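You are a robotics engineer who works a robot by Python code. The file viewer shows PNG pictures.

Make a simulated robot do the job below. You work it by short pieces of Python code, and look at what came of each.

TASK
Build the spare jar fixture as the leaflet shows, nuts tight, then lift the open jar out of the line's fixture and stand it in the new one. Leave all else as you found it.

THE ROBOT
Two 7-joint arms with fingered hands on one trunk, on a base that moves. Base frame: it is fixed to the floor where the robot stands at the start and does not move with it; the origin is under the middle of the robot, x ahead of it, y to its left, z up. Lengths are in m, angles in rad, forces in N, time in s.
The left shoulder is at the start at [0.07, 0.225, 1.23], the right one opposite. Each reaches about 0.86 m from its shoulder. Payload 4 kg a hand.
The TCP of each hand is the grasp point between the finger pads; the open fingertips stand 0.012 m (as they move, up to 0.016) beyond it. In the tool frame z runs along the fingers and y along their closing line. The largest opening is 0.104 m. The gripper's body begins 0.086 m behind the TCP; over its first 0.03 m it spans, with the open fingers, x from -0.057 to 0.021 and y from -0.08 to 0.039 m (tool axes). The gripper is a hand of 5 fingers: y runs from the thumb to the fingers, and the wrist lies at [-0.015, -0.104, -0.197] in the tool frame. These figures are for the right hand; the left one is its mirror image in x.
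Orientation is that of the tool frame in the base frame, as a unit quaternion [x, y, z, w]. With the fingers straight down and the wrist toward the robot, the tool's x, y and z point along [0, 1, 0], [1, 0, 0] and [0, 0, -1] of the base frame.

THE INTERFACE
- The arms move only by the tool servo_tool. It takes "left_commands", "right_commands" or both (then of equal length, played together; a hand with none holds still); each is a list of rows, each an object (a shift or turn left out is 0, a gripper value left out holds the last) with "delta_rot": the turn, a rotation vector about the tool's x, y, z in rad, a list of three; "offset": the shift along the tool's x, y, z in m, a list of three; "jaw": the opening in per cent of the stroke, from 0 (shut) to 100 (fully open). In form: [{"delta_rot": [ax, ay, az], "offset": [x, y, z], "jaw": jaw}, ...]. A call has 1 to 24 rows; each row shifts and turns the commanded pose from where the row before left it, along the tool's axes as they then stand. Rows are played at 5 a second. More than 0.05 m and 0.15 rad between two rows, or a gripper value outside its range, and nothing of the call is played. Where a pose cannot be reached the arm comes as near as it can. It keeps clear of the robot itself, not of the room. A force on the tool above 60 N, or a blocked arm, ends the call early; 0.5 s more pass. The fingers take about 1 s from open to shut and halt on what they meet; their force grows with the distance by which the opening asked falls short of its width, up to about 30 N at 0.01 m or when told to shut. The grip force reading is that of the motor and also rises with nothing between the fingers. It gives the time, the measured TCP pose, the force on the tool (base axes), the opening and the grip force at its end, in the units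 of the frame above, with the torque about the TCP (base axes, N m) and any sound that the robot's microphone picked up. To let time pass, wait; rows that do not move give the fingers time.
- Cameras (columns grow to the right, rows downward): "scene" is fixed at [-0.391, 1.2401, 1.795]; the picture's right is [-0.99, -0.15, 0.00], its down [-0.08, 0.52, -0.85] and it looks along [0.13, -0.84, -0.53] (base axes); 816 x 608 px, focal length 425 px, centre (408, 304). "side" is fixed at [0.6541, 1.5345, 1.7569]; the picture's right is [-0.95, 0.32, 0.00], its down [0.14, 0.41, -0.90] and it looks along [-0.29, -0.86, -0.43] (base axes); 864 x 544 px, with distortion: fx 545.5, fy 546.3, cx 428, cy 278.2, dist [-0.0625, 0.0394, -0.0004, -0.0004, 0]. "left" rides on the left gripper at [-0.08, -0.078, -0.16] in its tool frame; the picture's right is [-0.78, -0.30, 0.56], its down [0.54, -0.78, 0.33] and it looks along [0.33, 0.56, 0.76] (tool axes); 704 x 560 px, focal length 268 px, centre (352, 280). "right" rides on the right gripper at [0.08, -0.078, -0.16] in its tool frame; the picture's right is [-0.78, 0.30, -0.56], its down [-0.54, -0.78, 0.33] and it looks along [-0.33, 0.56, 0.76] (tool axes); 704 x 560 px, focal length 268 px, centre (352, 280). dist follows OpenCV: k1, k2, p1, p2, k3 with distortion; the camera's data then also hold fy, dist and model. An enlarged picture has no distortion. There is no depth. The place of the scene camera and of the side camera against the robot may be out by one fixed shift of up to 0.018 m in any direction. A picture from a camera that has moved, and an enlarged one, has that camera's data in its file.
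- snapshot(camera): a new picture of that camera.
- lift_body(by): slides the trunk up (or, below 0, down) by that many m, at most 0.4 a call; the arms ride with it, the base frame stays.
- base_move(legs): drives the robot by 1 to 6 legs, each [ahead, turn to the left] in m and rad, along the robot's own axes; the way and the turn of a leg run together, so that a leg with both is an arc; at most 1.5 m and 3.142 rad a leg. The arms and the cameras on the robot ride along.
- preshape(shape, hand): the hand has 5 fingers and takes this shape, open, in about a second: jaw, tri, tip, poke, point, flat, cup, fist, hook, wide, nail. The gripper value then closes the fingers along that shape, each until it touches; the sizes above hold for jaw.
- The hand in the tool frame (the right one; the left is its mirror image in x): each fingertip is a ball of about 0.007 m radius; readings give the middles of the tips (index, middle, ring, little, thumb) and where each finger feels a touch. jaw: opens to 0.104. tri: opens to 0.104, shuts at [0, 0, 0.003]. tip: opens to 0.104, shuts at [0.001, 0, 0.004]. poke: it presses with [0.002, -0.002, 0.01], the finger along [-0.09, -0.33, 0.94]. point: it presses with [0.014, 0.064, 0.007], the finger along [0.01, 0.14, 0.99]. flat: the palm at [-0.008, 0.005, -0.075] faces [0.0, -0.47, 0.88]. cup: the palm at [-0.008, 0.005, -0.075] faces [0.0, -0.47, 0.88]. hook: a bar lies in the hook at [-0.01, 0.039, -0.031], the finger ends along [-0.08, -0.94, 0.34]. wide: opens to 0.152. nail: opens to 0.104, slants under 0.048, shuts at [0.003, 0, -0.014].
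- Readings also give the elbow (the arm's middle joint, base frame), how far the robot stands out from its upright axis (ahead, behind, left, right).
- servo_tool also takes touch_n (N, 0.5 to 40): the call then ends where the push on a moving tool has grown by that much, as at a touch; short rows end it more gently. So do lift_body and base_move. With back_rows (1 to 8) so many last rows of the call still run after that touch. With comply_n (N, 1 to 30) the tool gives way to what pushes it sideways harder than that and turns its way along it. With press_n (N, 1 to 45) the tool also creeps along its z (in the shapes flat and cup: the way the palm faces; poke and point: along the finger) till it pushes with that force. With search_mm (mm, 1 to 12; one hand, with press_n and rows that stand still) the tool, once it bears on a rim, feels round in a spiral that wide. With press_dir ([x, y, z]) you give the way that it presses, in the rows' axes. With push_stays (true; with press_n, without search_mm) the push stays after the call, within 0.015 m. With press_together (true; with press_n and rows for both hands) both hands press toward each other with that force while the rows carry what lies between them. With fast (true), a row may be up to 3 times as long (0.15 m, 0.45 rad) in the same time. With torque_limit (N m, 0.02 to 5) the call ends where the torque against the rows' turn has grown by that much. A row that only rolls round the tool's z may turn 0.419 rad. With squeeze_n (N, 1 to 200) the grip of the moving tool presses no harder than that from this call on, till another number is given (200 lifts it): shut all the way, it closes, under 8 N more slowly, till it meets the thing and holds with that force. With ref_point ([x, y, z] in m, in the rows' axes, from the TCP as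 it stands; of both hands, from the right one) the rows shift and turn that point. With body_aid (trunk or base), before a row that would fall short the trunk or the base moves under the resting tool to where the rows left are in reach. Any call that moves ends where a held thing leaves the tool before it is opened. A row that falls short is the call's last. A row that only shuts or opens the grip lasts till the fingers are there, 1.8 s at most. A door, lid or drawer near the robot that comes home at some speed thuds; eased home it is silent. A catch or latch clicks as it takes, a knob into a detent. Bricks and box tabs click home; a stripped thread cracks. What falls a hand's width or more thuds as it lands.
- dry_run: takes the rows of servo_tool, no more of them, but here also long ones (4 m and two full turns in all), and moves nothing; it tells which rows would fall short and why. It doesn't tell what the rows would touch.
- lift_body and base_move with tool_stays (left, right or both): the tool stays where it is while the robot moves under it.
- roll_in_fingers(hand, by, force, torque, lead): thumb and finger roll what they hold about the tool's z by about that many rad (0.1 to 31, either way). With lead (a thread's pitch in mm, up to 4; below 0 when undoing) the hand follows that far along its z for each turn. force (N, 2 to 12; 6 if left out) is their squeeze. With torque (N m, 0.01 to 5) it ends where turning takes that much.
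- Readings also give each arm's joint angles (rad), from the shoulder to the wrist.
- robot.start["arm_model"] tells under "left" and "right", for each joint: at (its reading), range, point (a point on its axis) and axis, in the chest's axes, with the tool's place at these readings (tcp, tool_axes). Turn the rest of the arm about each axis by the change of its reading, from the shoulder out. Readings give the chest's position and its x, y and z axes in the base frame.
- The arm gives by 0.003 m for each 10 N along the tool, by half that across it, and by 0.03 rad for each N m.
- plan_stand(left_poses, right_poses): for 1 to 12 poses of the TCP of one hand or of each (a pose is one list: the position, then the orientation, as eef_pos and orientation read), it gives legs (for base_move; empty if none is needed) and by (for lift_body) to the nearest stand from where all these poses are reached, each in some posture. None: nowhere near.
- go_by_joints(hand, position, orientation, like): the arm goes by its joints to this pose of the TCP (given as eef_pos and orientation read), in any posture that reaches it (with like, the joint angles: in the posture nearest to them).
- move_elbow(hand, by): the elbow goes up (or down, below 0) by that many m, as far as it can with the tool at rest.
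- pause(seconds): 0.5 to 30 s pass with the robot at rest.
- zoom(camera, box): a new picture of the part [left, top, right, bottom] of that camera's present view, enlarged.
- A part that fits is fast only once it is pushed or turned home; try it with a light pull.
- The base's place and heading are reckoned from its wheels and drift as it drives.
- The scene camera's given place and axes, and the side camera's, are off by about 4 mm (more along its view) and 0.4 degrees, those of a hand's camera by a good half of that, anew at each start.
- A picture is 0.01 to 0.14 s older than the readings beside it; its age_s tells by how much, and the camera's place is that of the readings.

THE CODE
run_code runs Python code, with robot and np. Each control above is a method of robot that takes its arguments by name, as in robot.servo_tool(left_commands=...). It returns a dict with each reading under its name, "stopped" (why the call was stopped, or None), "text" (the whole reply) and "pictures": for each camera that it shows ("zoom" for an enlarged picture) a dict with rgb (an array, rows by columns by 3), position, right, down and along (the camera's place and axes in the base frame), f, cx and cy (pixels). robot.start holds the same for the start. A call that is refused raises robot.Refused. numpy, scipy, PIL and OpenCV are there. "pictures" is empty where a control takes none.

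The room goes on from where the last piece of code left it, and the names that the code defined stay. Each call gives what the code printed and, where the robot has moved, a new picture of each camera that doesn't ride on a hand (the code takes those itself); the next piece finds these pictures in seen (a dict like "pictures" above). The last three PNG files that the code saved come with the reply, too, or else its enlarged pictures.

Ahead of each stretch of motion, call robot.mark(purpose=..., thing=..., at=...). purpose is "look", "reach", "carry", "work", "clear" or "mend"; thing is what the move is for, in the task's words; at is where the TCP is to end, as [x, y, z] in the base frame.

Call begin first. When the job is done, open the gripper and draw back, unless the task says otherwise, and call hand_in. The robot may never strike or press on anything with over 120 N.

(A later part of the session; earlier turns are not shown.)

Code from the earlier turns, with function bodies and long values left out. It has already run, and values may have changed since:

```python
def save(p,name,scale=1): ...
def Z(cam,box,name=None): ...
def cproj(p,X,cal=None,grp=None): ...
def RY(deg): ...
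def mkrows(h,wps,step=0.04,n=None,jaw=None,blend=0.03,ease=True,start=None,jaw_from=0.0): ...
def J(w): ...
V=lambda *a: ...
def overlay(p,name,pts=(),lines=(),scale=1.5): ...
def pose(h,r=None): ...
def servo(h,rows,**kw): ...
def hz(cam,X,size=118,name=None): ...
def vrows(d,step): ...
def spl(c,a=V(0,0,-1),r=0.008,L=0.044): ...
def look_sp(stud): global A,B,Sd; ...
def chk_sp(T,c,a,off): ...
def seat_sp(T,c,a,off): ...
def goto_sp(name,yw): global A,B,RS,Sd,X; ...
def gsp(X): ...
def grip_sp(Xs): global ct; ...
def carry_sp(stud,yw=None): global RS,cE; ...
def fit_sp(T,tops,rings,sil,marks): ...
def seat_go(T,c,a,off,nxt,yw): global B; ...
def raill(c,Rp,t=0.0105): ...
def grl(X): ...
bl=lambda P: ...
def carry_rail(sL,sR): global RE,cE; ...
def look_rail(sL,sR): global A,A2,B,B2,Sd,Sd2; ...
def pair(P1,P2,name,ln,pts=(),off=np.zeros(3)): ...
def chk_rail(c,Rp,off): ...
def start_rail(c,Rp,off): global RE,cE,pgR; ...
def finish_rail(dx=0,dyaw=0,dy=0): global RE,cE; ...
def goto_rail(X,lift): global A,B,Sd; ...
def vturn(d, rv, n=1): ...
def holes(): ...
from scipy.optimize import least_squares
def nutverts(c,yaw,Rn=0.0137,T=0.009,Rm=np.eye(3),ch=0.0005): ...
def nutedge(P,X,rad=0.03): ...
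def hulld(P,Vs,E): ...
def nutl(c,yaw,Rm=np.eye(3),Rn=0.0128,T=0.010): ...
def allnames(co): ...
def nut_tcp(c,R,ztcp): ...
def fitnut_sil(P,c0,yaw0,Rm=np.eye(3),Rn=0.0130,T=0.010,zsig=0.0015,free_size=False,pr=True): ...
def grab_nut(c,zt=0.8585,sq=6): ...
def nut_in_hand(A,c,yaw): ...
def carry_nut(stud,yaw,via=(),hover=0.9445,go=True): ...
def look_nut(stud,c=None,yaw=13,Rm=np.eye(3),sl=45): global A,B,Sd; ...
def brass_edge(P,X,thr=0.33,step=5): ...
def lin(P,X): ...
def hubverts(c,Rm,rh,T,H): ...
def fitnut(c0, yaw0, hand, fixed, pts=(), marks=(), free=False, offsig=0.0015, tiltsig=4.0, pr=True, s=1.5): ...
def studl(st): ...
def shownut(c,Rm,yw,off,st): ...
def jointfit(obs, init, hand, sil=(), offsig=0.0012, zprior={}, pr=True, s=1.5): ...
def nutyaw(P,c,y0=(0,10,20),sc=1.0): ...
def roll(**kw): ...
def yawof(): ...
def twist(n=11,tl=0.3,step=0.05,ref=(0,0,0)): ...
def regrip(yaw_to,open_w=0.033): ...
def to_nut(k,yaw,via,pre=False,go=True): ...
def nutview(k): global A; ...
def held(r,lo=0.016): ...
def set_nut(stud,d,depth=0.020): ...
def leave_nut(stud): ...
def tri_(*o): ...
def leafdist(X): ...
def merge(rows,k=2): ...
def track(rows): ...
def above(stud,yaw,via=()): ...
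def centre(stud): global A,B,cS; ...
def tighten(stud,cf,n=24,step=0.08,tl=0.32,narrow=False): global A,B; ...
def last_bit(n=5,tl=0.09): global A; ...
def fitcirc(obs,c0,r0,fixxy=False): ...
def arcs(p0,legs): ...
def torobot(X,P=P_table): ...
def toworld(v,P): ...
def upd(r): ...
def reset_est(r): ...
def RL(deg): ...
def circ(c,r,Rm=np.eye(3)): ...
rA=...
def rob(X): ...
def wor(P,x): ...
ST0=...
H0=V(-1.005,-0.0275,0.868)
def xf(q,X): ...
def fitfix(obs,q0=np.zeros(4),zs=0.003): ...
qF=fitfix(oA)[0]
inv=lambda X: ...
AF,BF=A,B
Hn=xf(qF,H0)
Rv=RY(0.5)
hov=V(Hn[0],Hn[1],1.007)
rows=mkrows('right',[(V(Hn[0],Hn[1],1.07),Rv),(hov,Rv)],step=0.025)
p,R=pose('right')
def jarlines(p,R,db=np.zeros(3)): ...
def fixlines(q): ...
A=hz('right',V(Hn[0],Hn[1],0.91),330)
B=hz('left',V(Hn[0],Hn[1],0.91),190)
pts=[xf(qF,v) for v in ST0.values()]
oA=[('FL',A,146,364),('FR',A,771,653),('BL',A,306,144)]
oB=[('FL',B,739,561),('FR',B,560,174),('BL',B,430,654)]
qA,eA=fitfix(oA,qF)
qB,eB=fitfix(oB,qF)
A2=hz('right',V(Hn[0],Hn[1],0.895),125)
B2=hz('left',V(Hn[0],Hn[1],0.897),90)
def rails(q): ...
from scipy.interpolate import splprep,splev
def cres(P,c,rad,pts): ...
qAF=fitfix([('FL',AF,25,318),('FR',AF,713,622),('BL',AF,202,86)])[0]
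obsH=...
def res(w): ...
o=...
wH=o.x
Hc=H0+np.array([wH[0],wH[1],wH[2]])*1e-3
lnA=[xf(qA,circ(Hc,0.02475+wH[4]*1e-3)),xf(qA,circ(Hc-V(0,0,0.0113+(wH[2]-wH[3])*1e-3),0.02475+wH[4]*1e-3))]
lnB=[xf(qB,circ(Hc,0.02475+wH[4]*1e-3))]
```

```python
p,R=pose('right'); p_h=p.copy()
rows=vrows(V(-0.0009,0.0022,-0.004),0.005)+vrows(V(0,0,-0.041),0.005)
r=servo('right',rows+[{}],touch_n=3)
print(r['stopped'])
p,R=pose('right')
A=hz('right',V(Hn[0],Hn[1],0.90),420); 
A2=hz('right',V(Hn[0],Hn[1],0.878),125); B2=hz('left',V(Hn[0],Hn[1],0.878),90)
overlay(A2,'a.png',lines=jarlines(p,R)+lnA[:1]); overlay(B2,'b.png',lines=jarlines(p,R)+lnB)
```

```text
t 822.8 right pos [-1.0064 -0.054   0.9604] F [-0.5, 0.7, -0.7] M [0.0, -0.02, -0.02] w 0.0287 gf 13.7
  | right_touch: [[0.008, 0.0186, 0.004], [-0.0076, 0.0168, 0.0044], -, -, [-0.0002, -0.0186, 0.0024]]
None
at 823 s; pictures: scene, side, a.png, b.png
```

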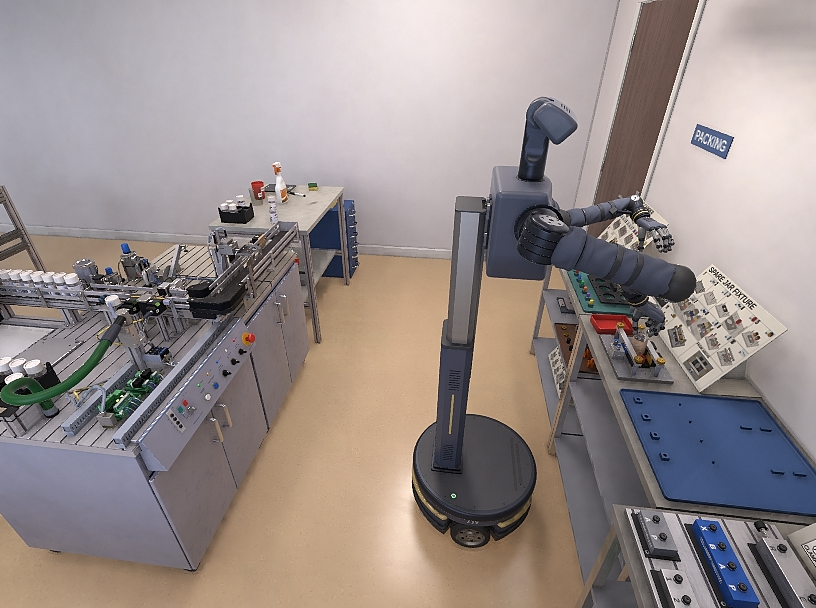

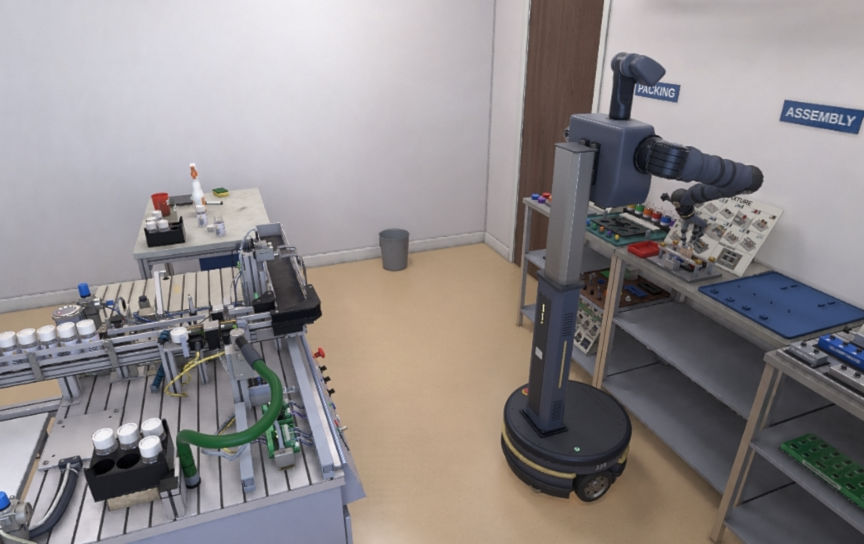

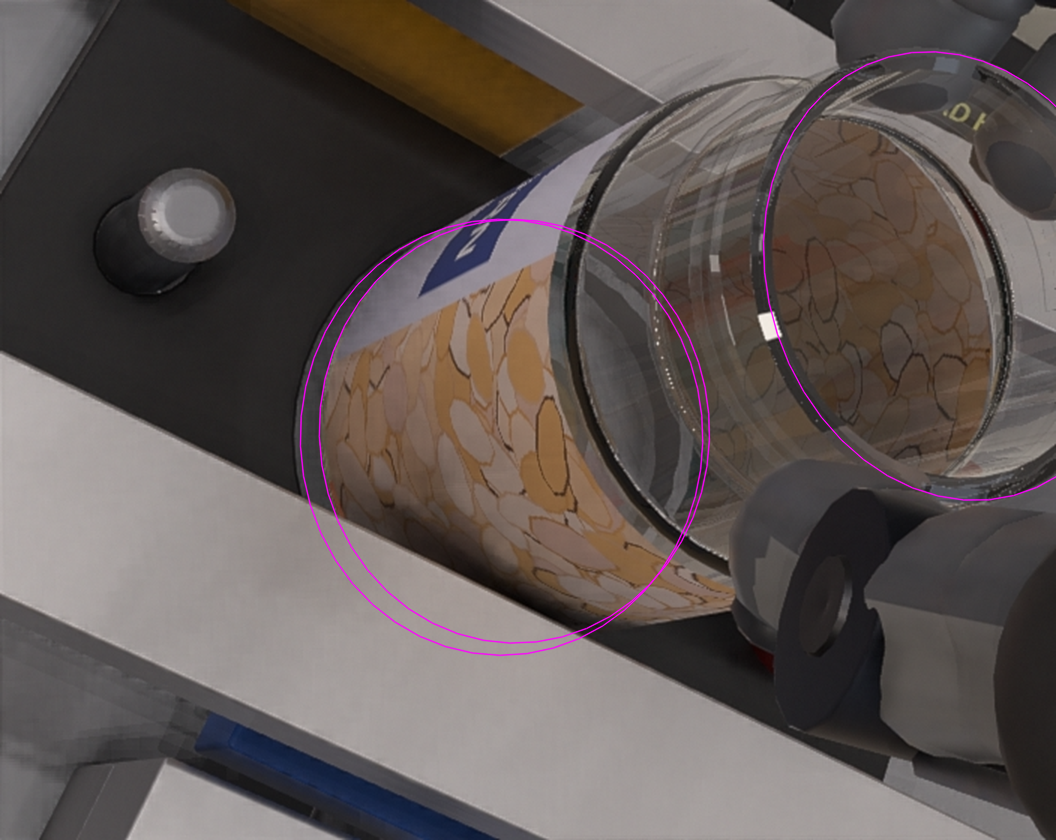

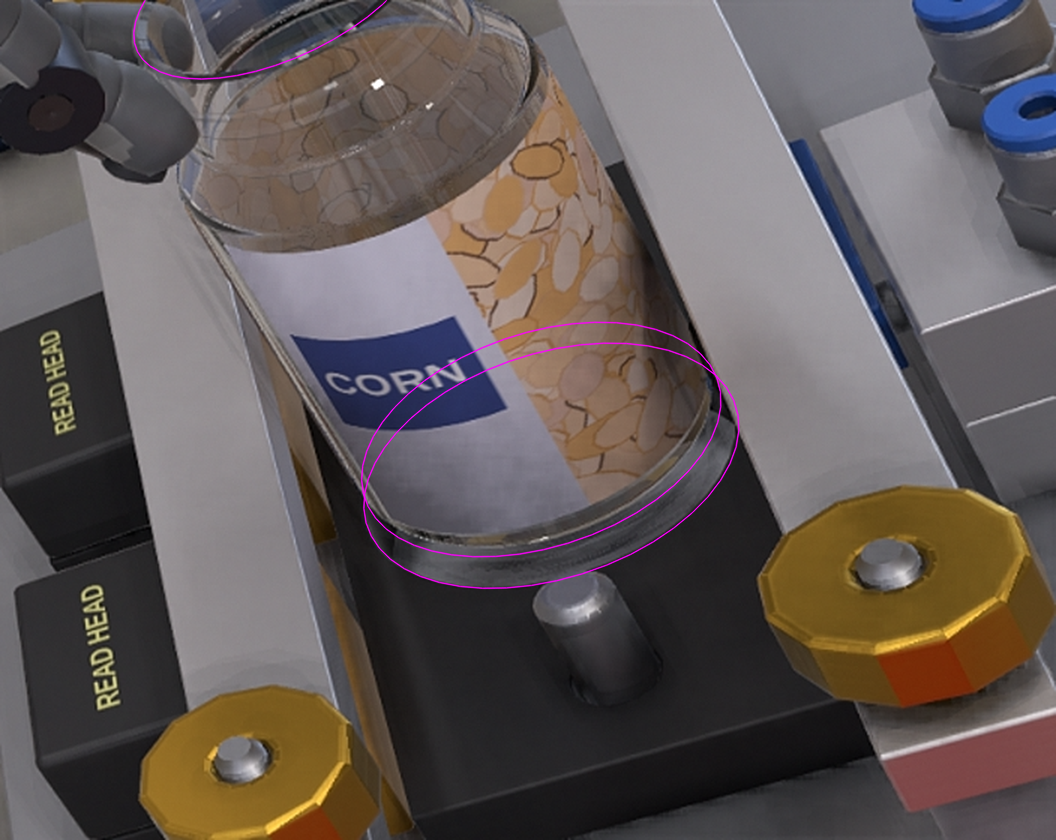

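```python
rows=vrows(V(0,-0.0002,-0.012),0.004)+vrows(V(0,0,-0.010),0.002)
r=servo('right',rows,touch_n=2.5)
print(r['stopped'])
p,R=pose('right')
A2=hz('right',V(Hn[0],Hn[1],0.885),150); B2=hz('left',V(Hn[0],Hn[1],0.895),110)
overlay(A2,'a.png',lines=jarlines(p,R)+lnA[:1]); overlay(B2,'b.png',lines=jarlines(p,R)+lnB)
```

```text
t 825.1 right pos [-1.006  -0.0529  0.9434] F [-0.2, 0.7, 1.0] M [0.03, -0.05, 0.02] w 0.0291 gf 13.9
  | right_touch: [[0.0082, 0.0182, 0.004], [-0.0073, 0.0174, 0.0044], -, -, [0.0014, -0.0184, 0.0031]]
  | stopped in row 9 (right hand): the force on the tool changed by as much as was asked; the commanded pose now lies on the row's line, as far along as the tool got
stopped in row 9 (right hand): the force on the tool changed by as much as was asked; the commanded pose now lies on the row's line, as far along as the tool got
at 825 s; pictures: scene, side, a.png, b.png
```

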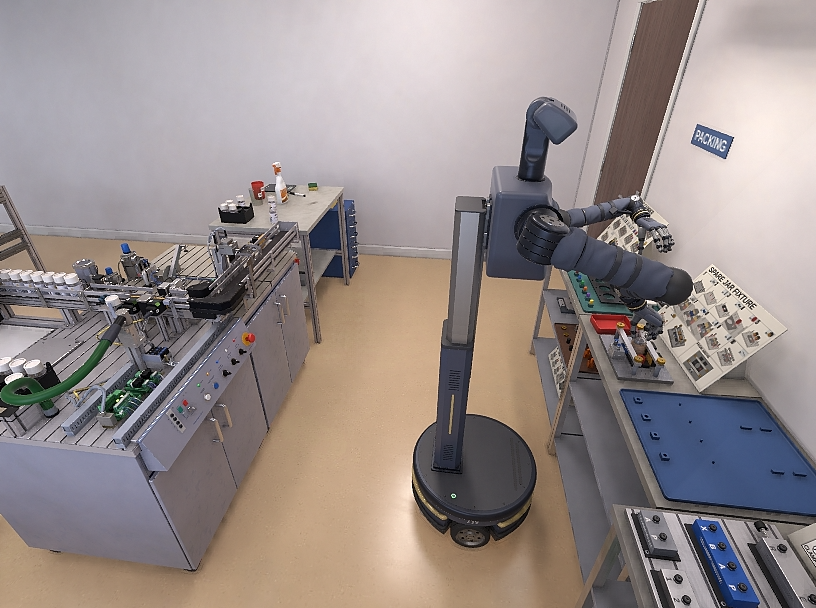

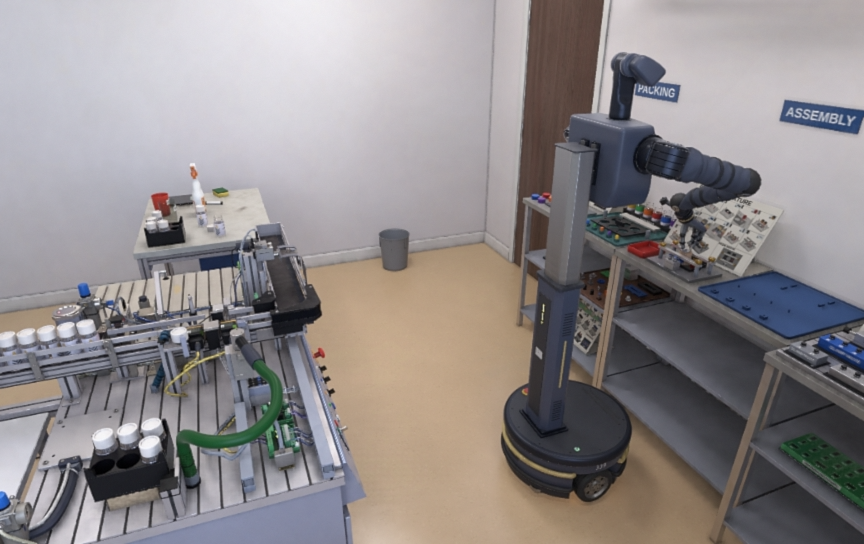

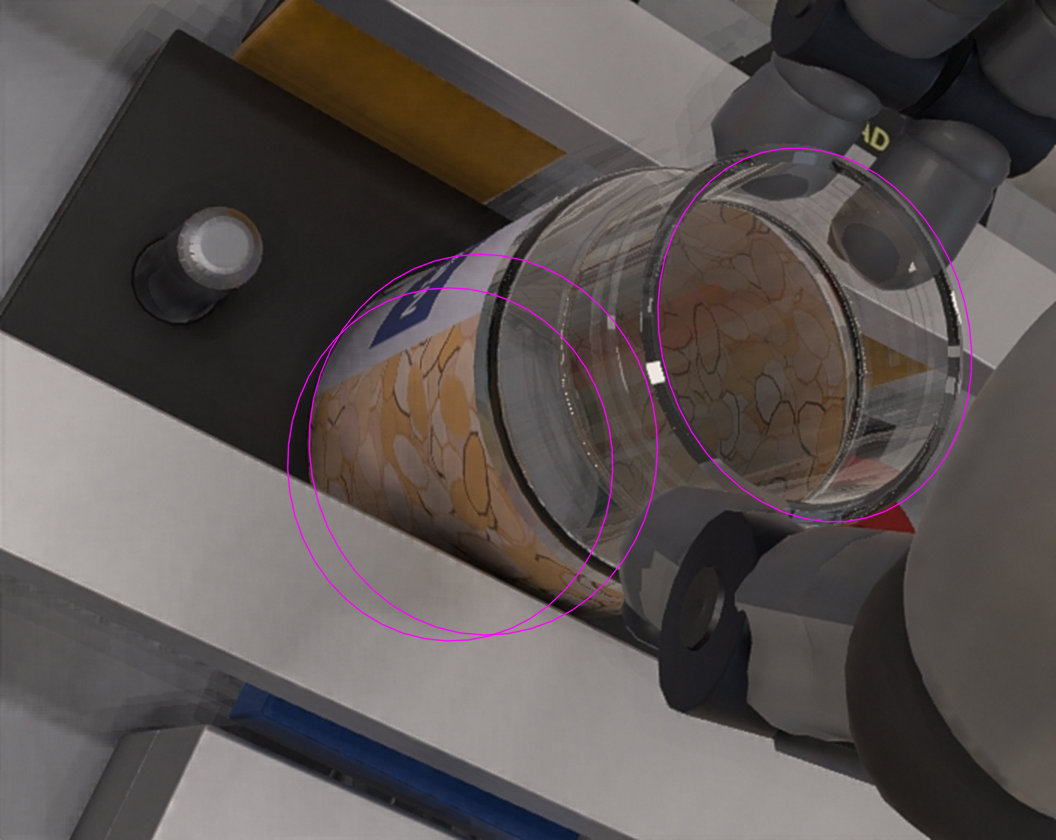

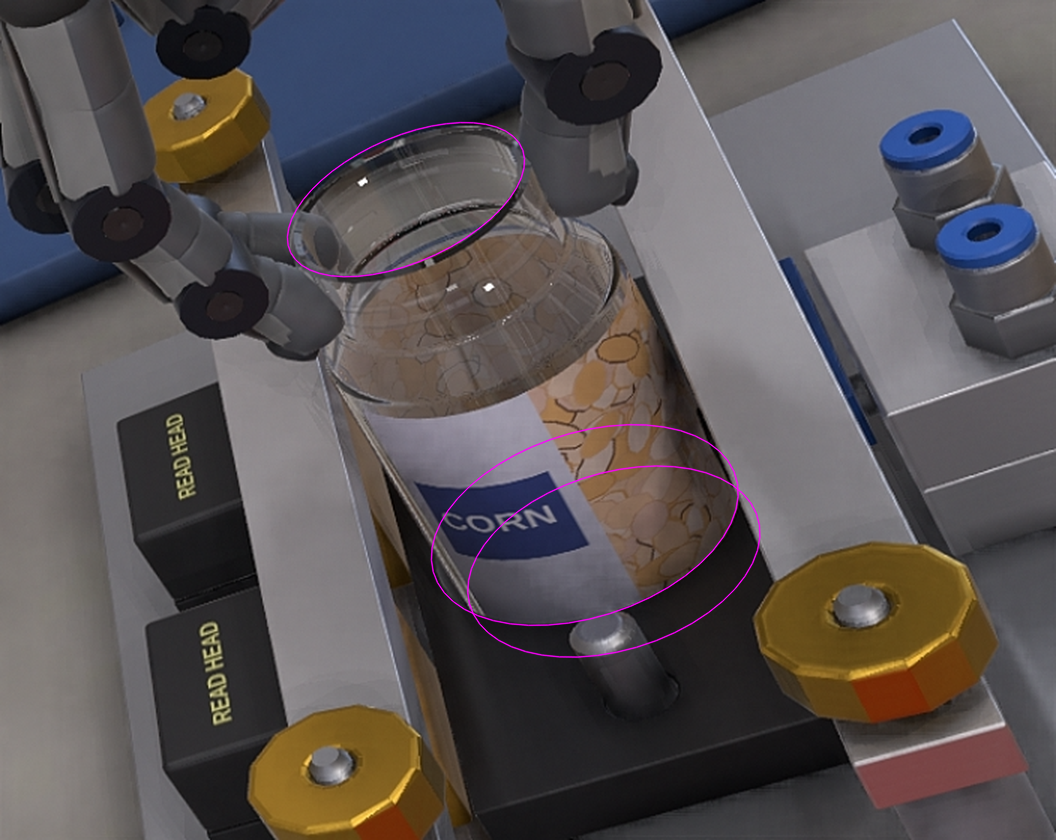

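```python
p,R=pose('right')
end=V(-0.90,0.06,1.13)
robot.mark(purpose='clear',thing='open jar',at=end.tolist())
r=servo('right',[{'jaw':J(0.060)}])
print(r['right_touch'],r['right_gripper_width'])
p,R=pose('right')
rows=mkrows('right',[(V(p[0],p[1],1.04),R),(end,R)],step=0.03,jaw=100,jaw_from=0.3)
print(robot.dry_run(right_commands=rows)['text'][:120])
if r['right_gripper_width']>0.05:
    r=servo('right',rows+[{}])
A2=hz('right',V(Hn[0],Hn[1],0.90),260); B2=hz('left',V(Hn[0],Hn[1],0.895),190)
save(A2,'a.png'); save(B2,'b.png')
```

```text
t 826.7 right pos [-1.0051 -0.0534  0.9433] F [-0.04, 0.26, 0.17] M [-0.01, 0.01, 0.0] w 0.0601 gf 0.0
Traceback (most recent call last):
  File "code267", line 6, in <module>
    print(r['right_touch'],r['right_gripper_width'])
          ~^^^^^^^^^^^^^^^
KeyError: 'right_touch'
at 827 s; pictures: scene, side
```

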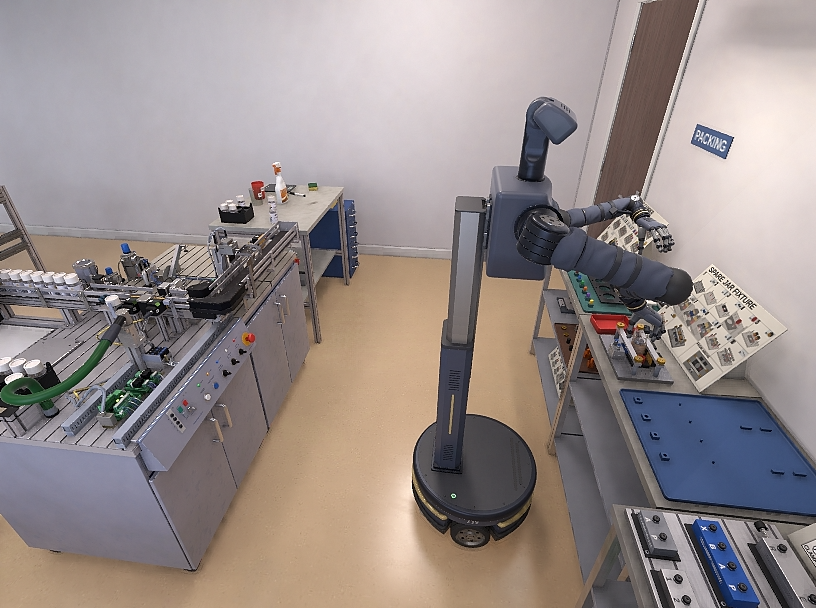

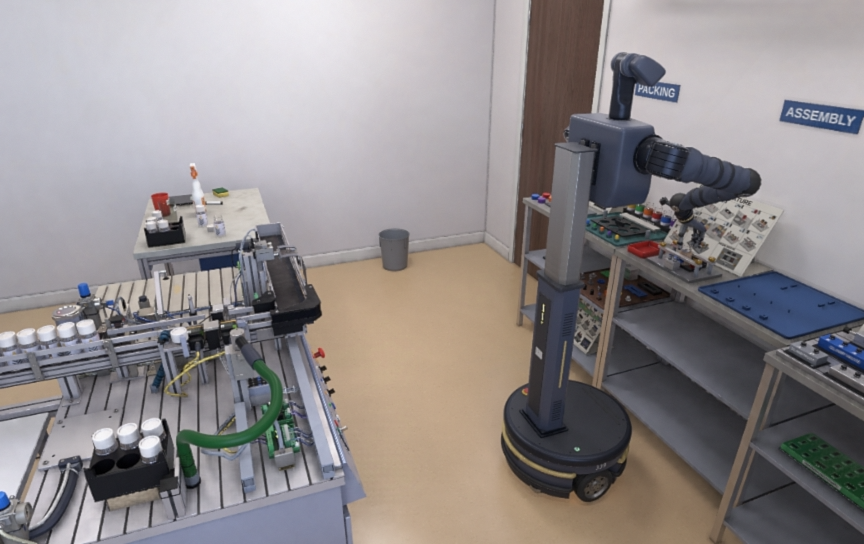

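```python
p,R=pose('right')
end=V(-0.92,0.02,1.15)
robot.mark(purpose='clear',thing='open jar',at=end.tolist())
rows=mkrows('right',[(V(p[0],p[1],1.04),R),(end,R)],step=0.03,jaw=100,jaw_from=0.3)
t=robot.dry_run(right_commands=rows)['text']; print(t[:200])
if t.startswith('every row'):
    r=servo('right',rows+[{}])
A2=hz('right',V(Hn[0],Hn[1],0.90),300); B2=hz('left',V(Hn[0],Hn[1],0.895),190)
save(A2,'a.png'); save(B2,'b.png')
```

```text
every row is in reach
right fingertips at the last pose, as now bent (base frame): [[-0.956, 0.01, 1.147], [-0.956, 0.028, 1.147], [-0.913, 0.045, 1.207], [-0.912, 0.056, 1.213], [-0.881, 0.02, 1.148]
t 829.6 right pos [-0.9189  0.0202  1.15  ] F [0.2, -0.5, -0.1] M [0.0, -0.02, -0.02] w 0.097 gf 0.1
at 831 s; pictures: scene, side, a.png, b.png
```

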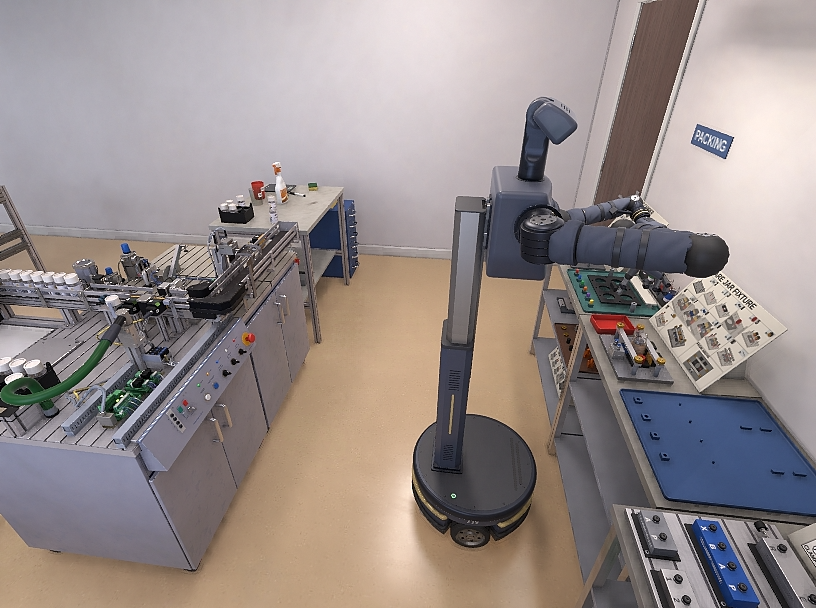

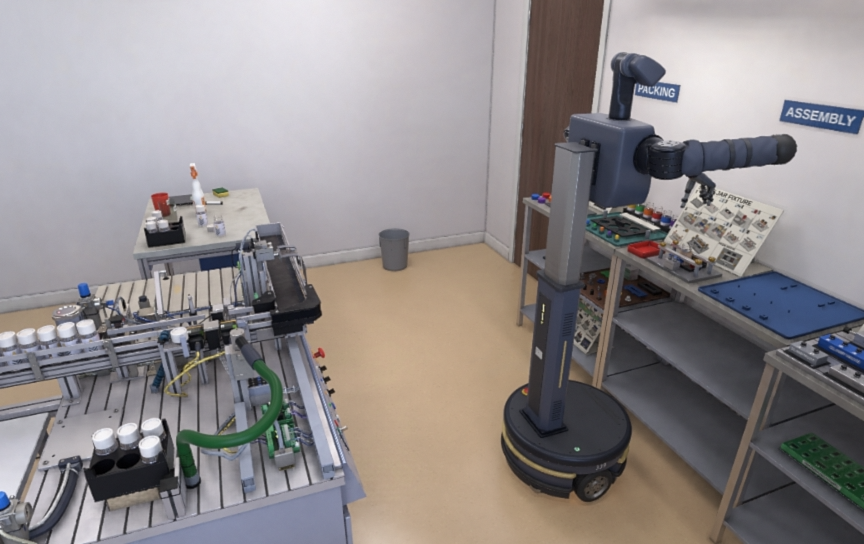

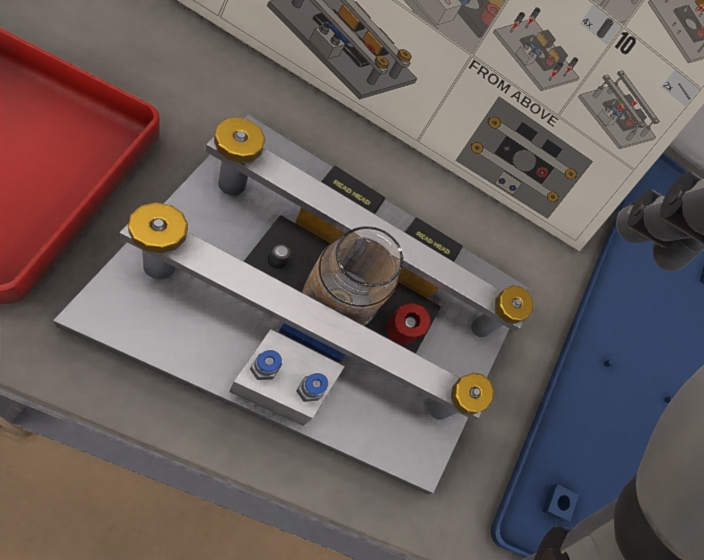

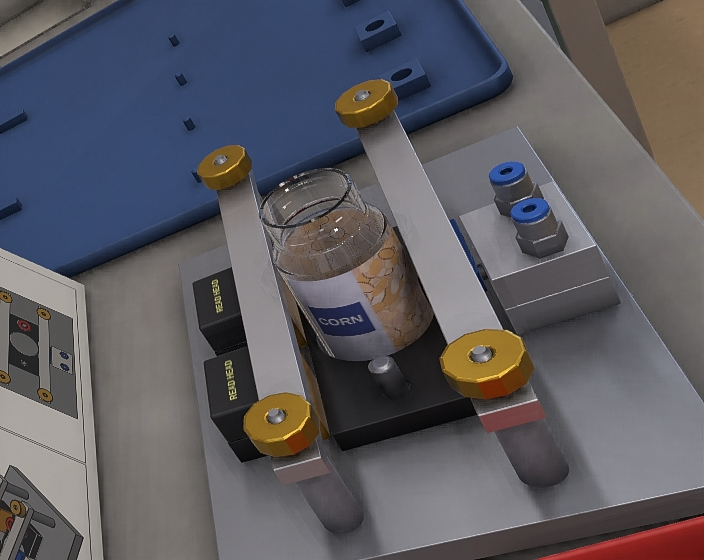

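```python
L1=hz('right',V(-1.23,-0.12,0.96),330); overlay(L1,'a.png')
L2=hz('right',V(-1.185,0.0,0.885),110); overlay(L2,'b.png')
L3=Z('side',[90,220,370,396]); save(L3,'c.png')
```

```text
at 836 s; pictures: a.png, b.png, c.png
```

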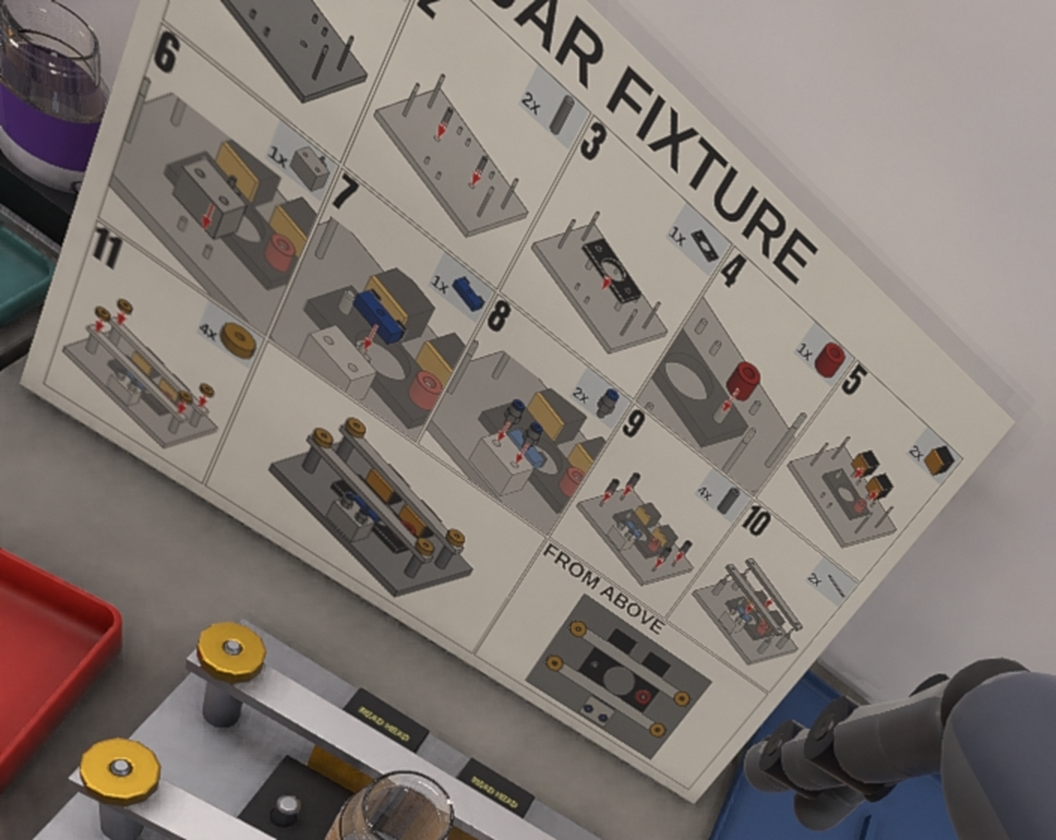

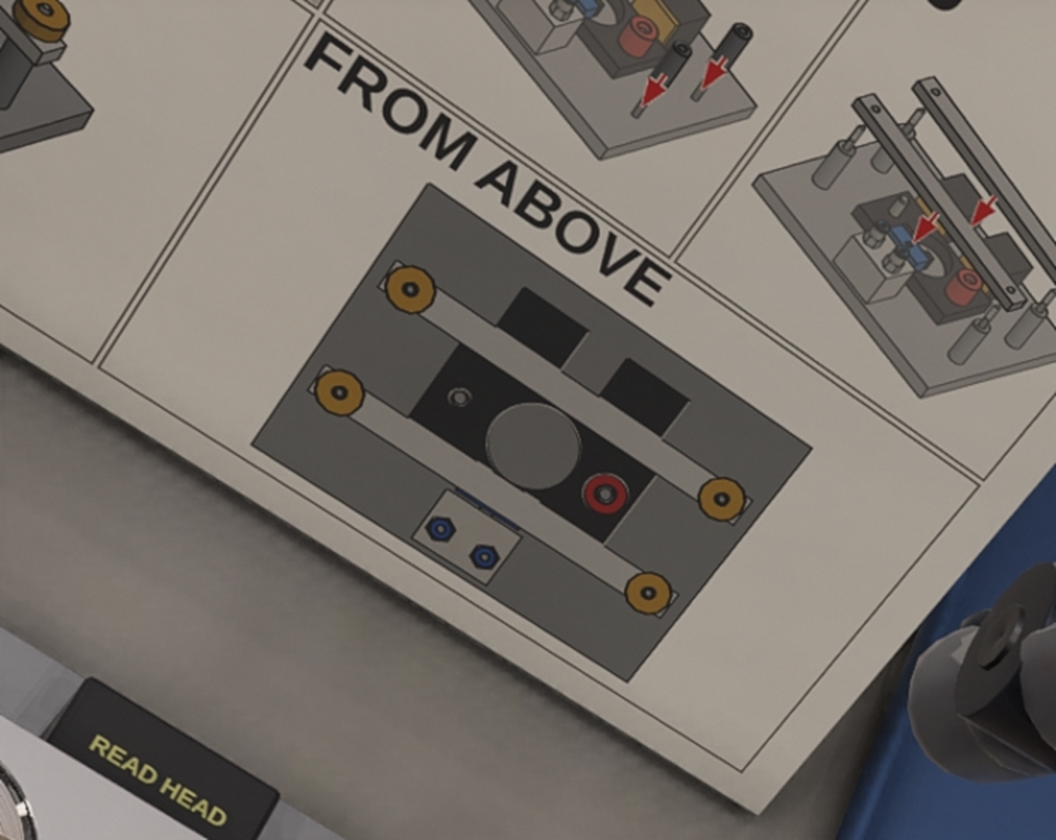

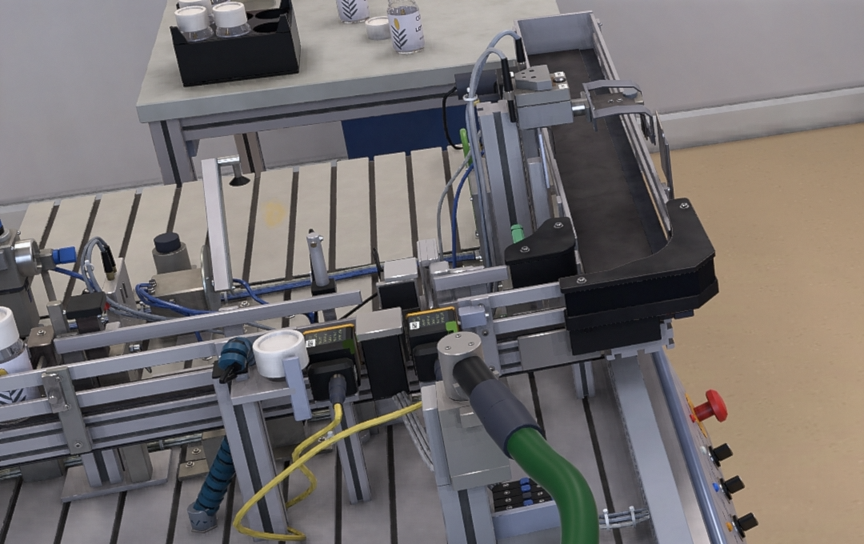

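Request:
hand_in()

```text
Handed in.
```

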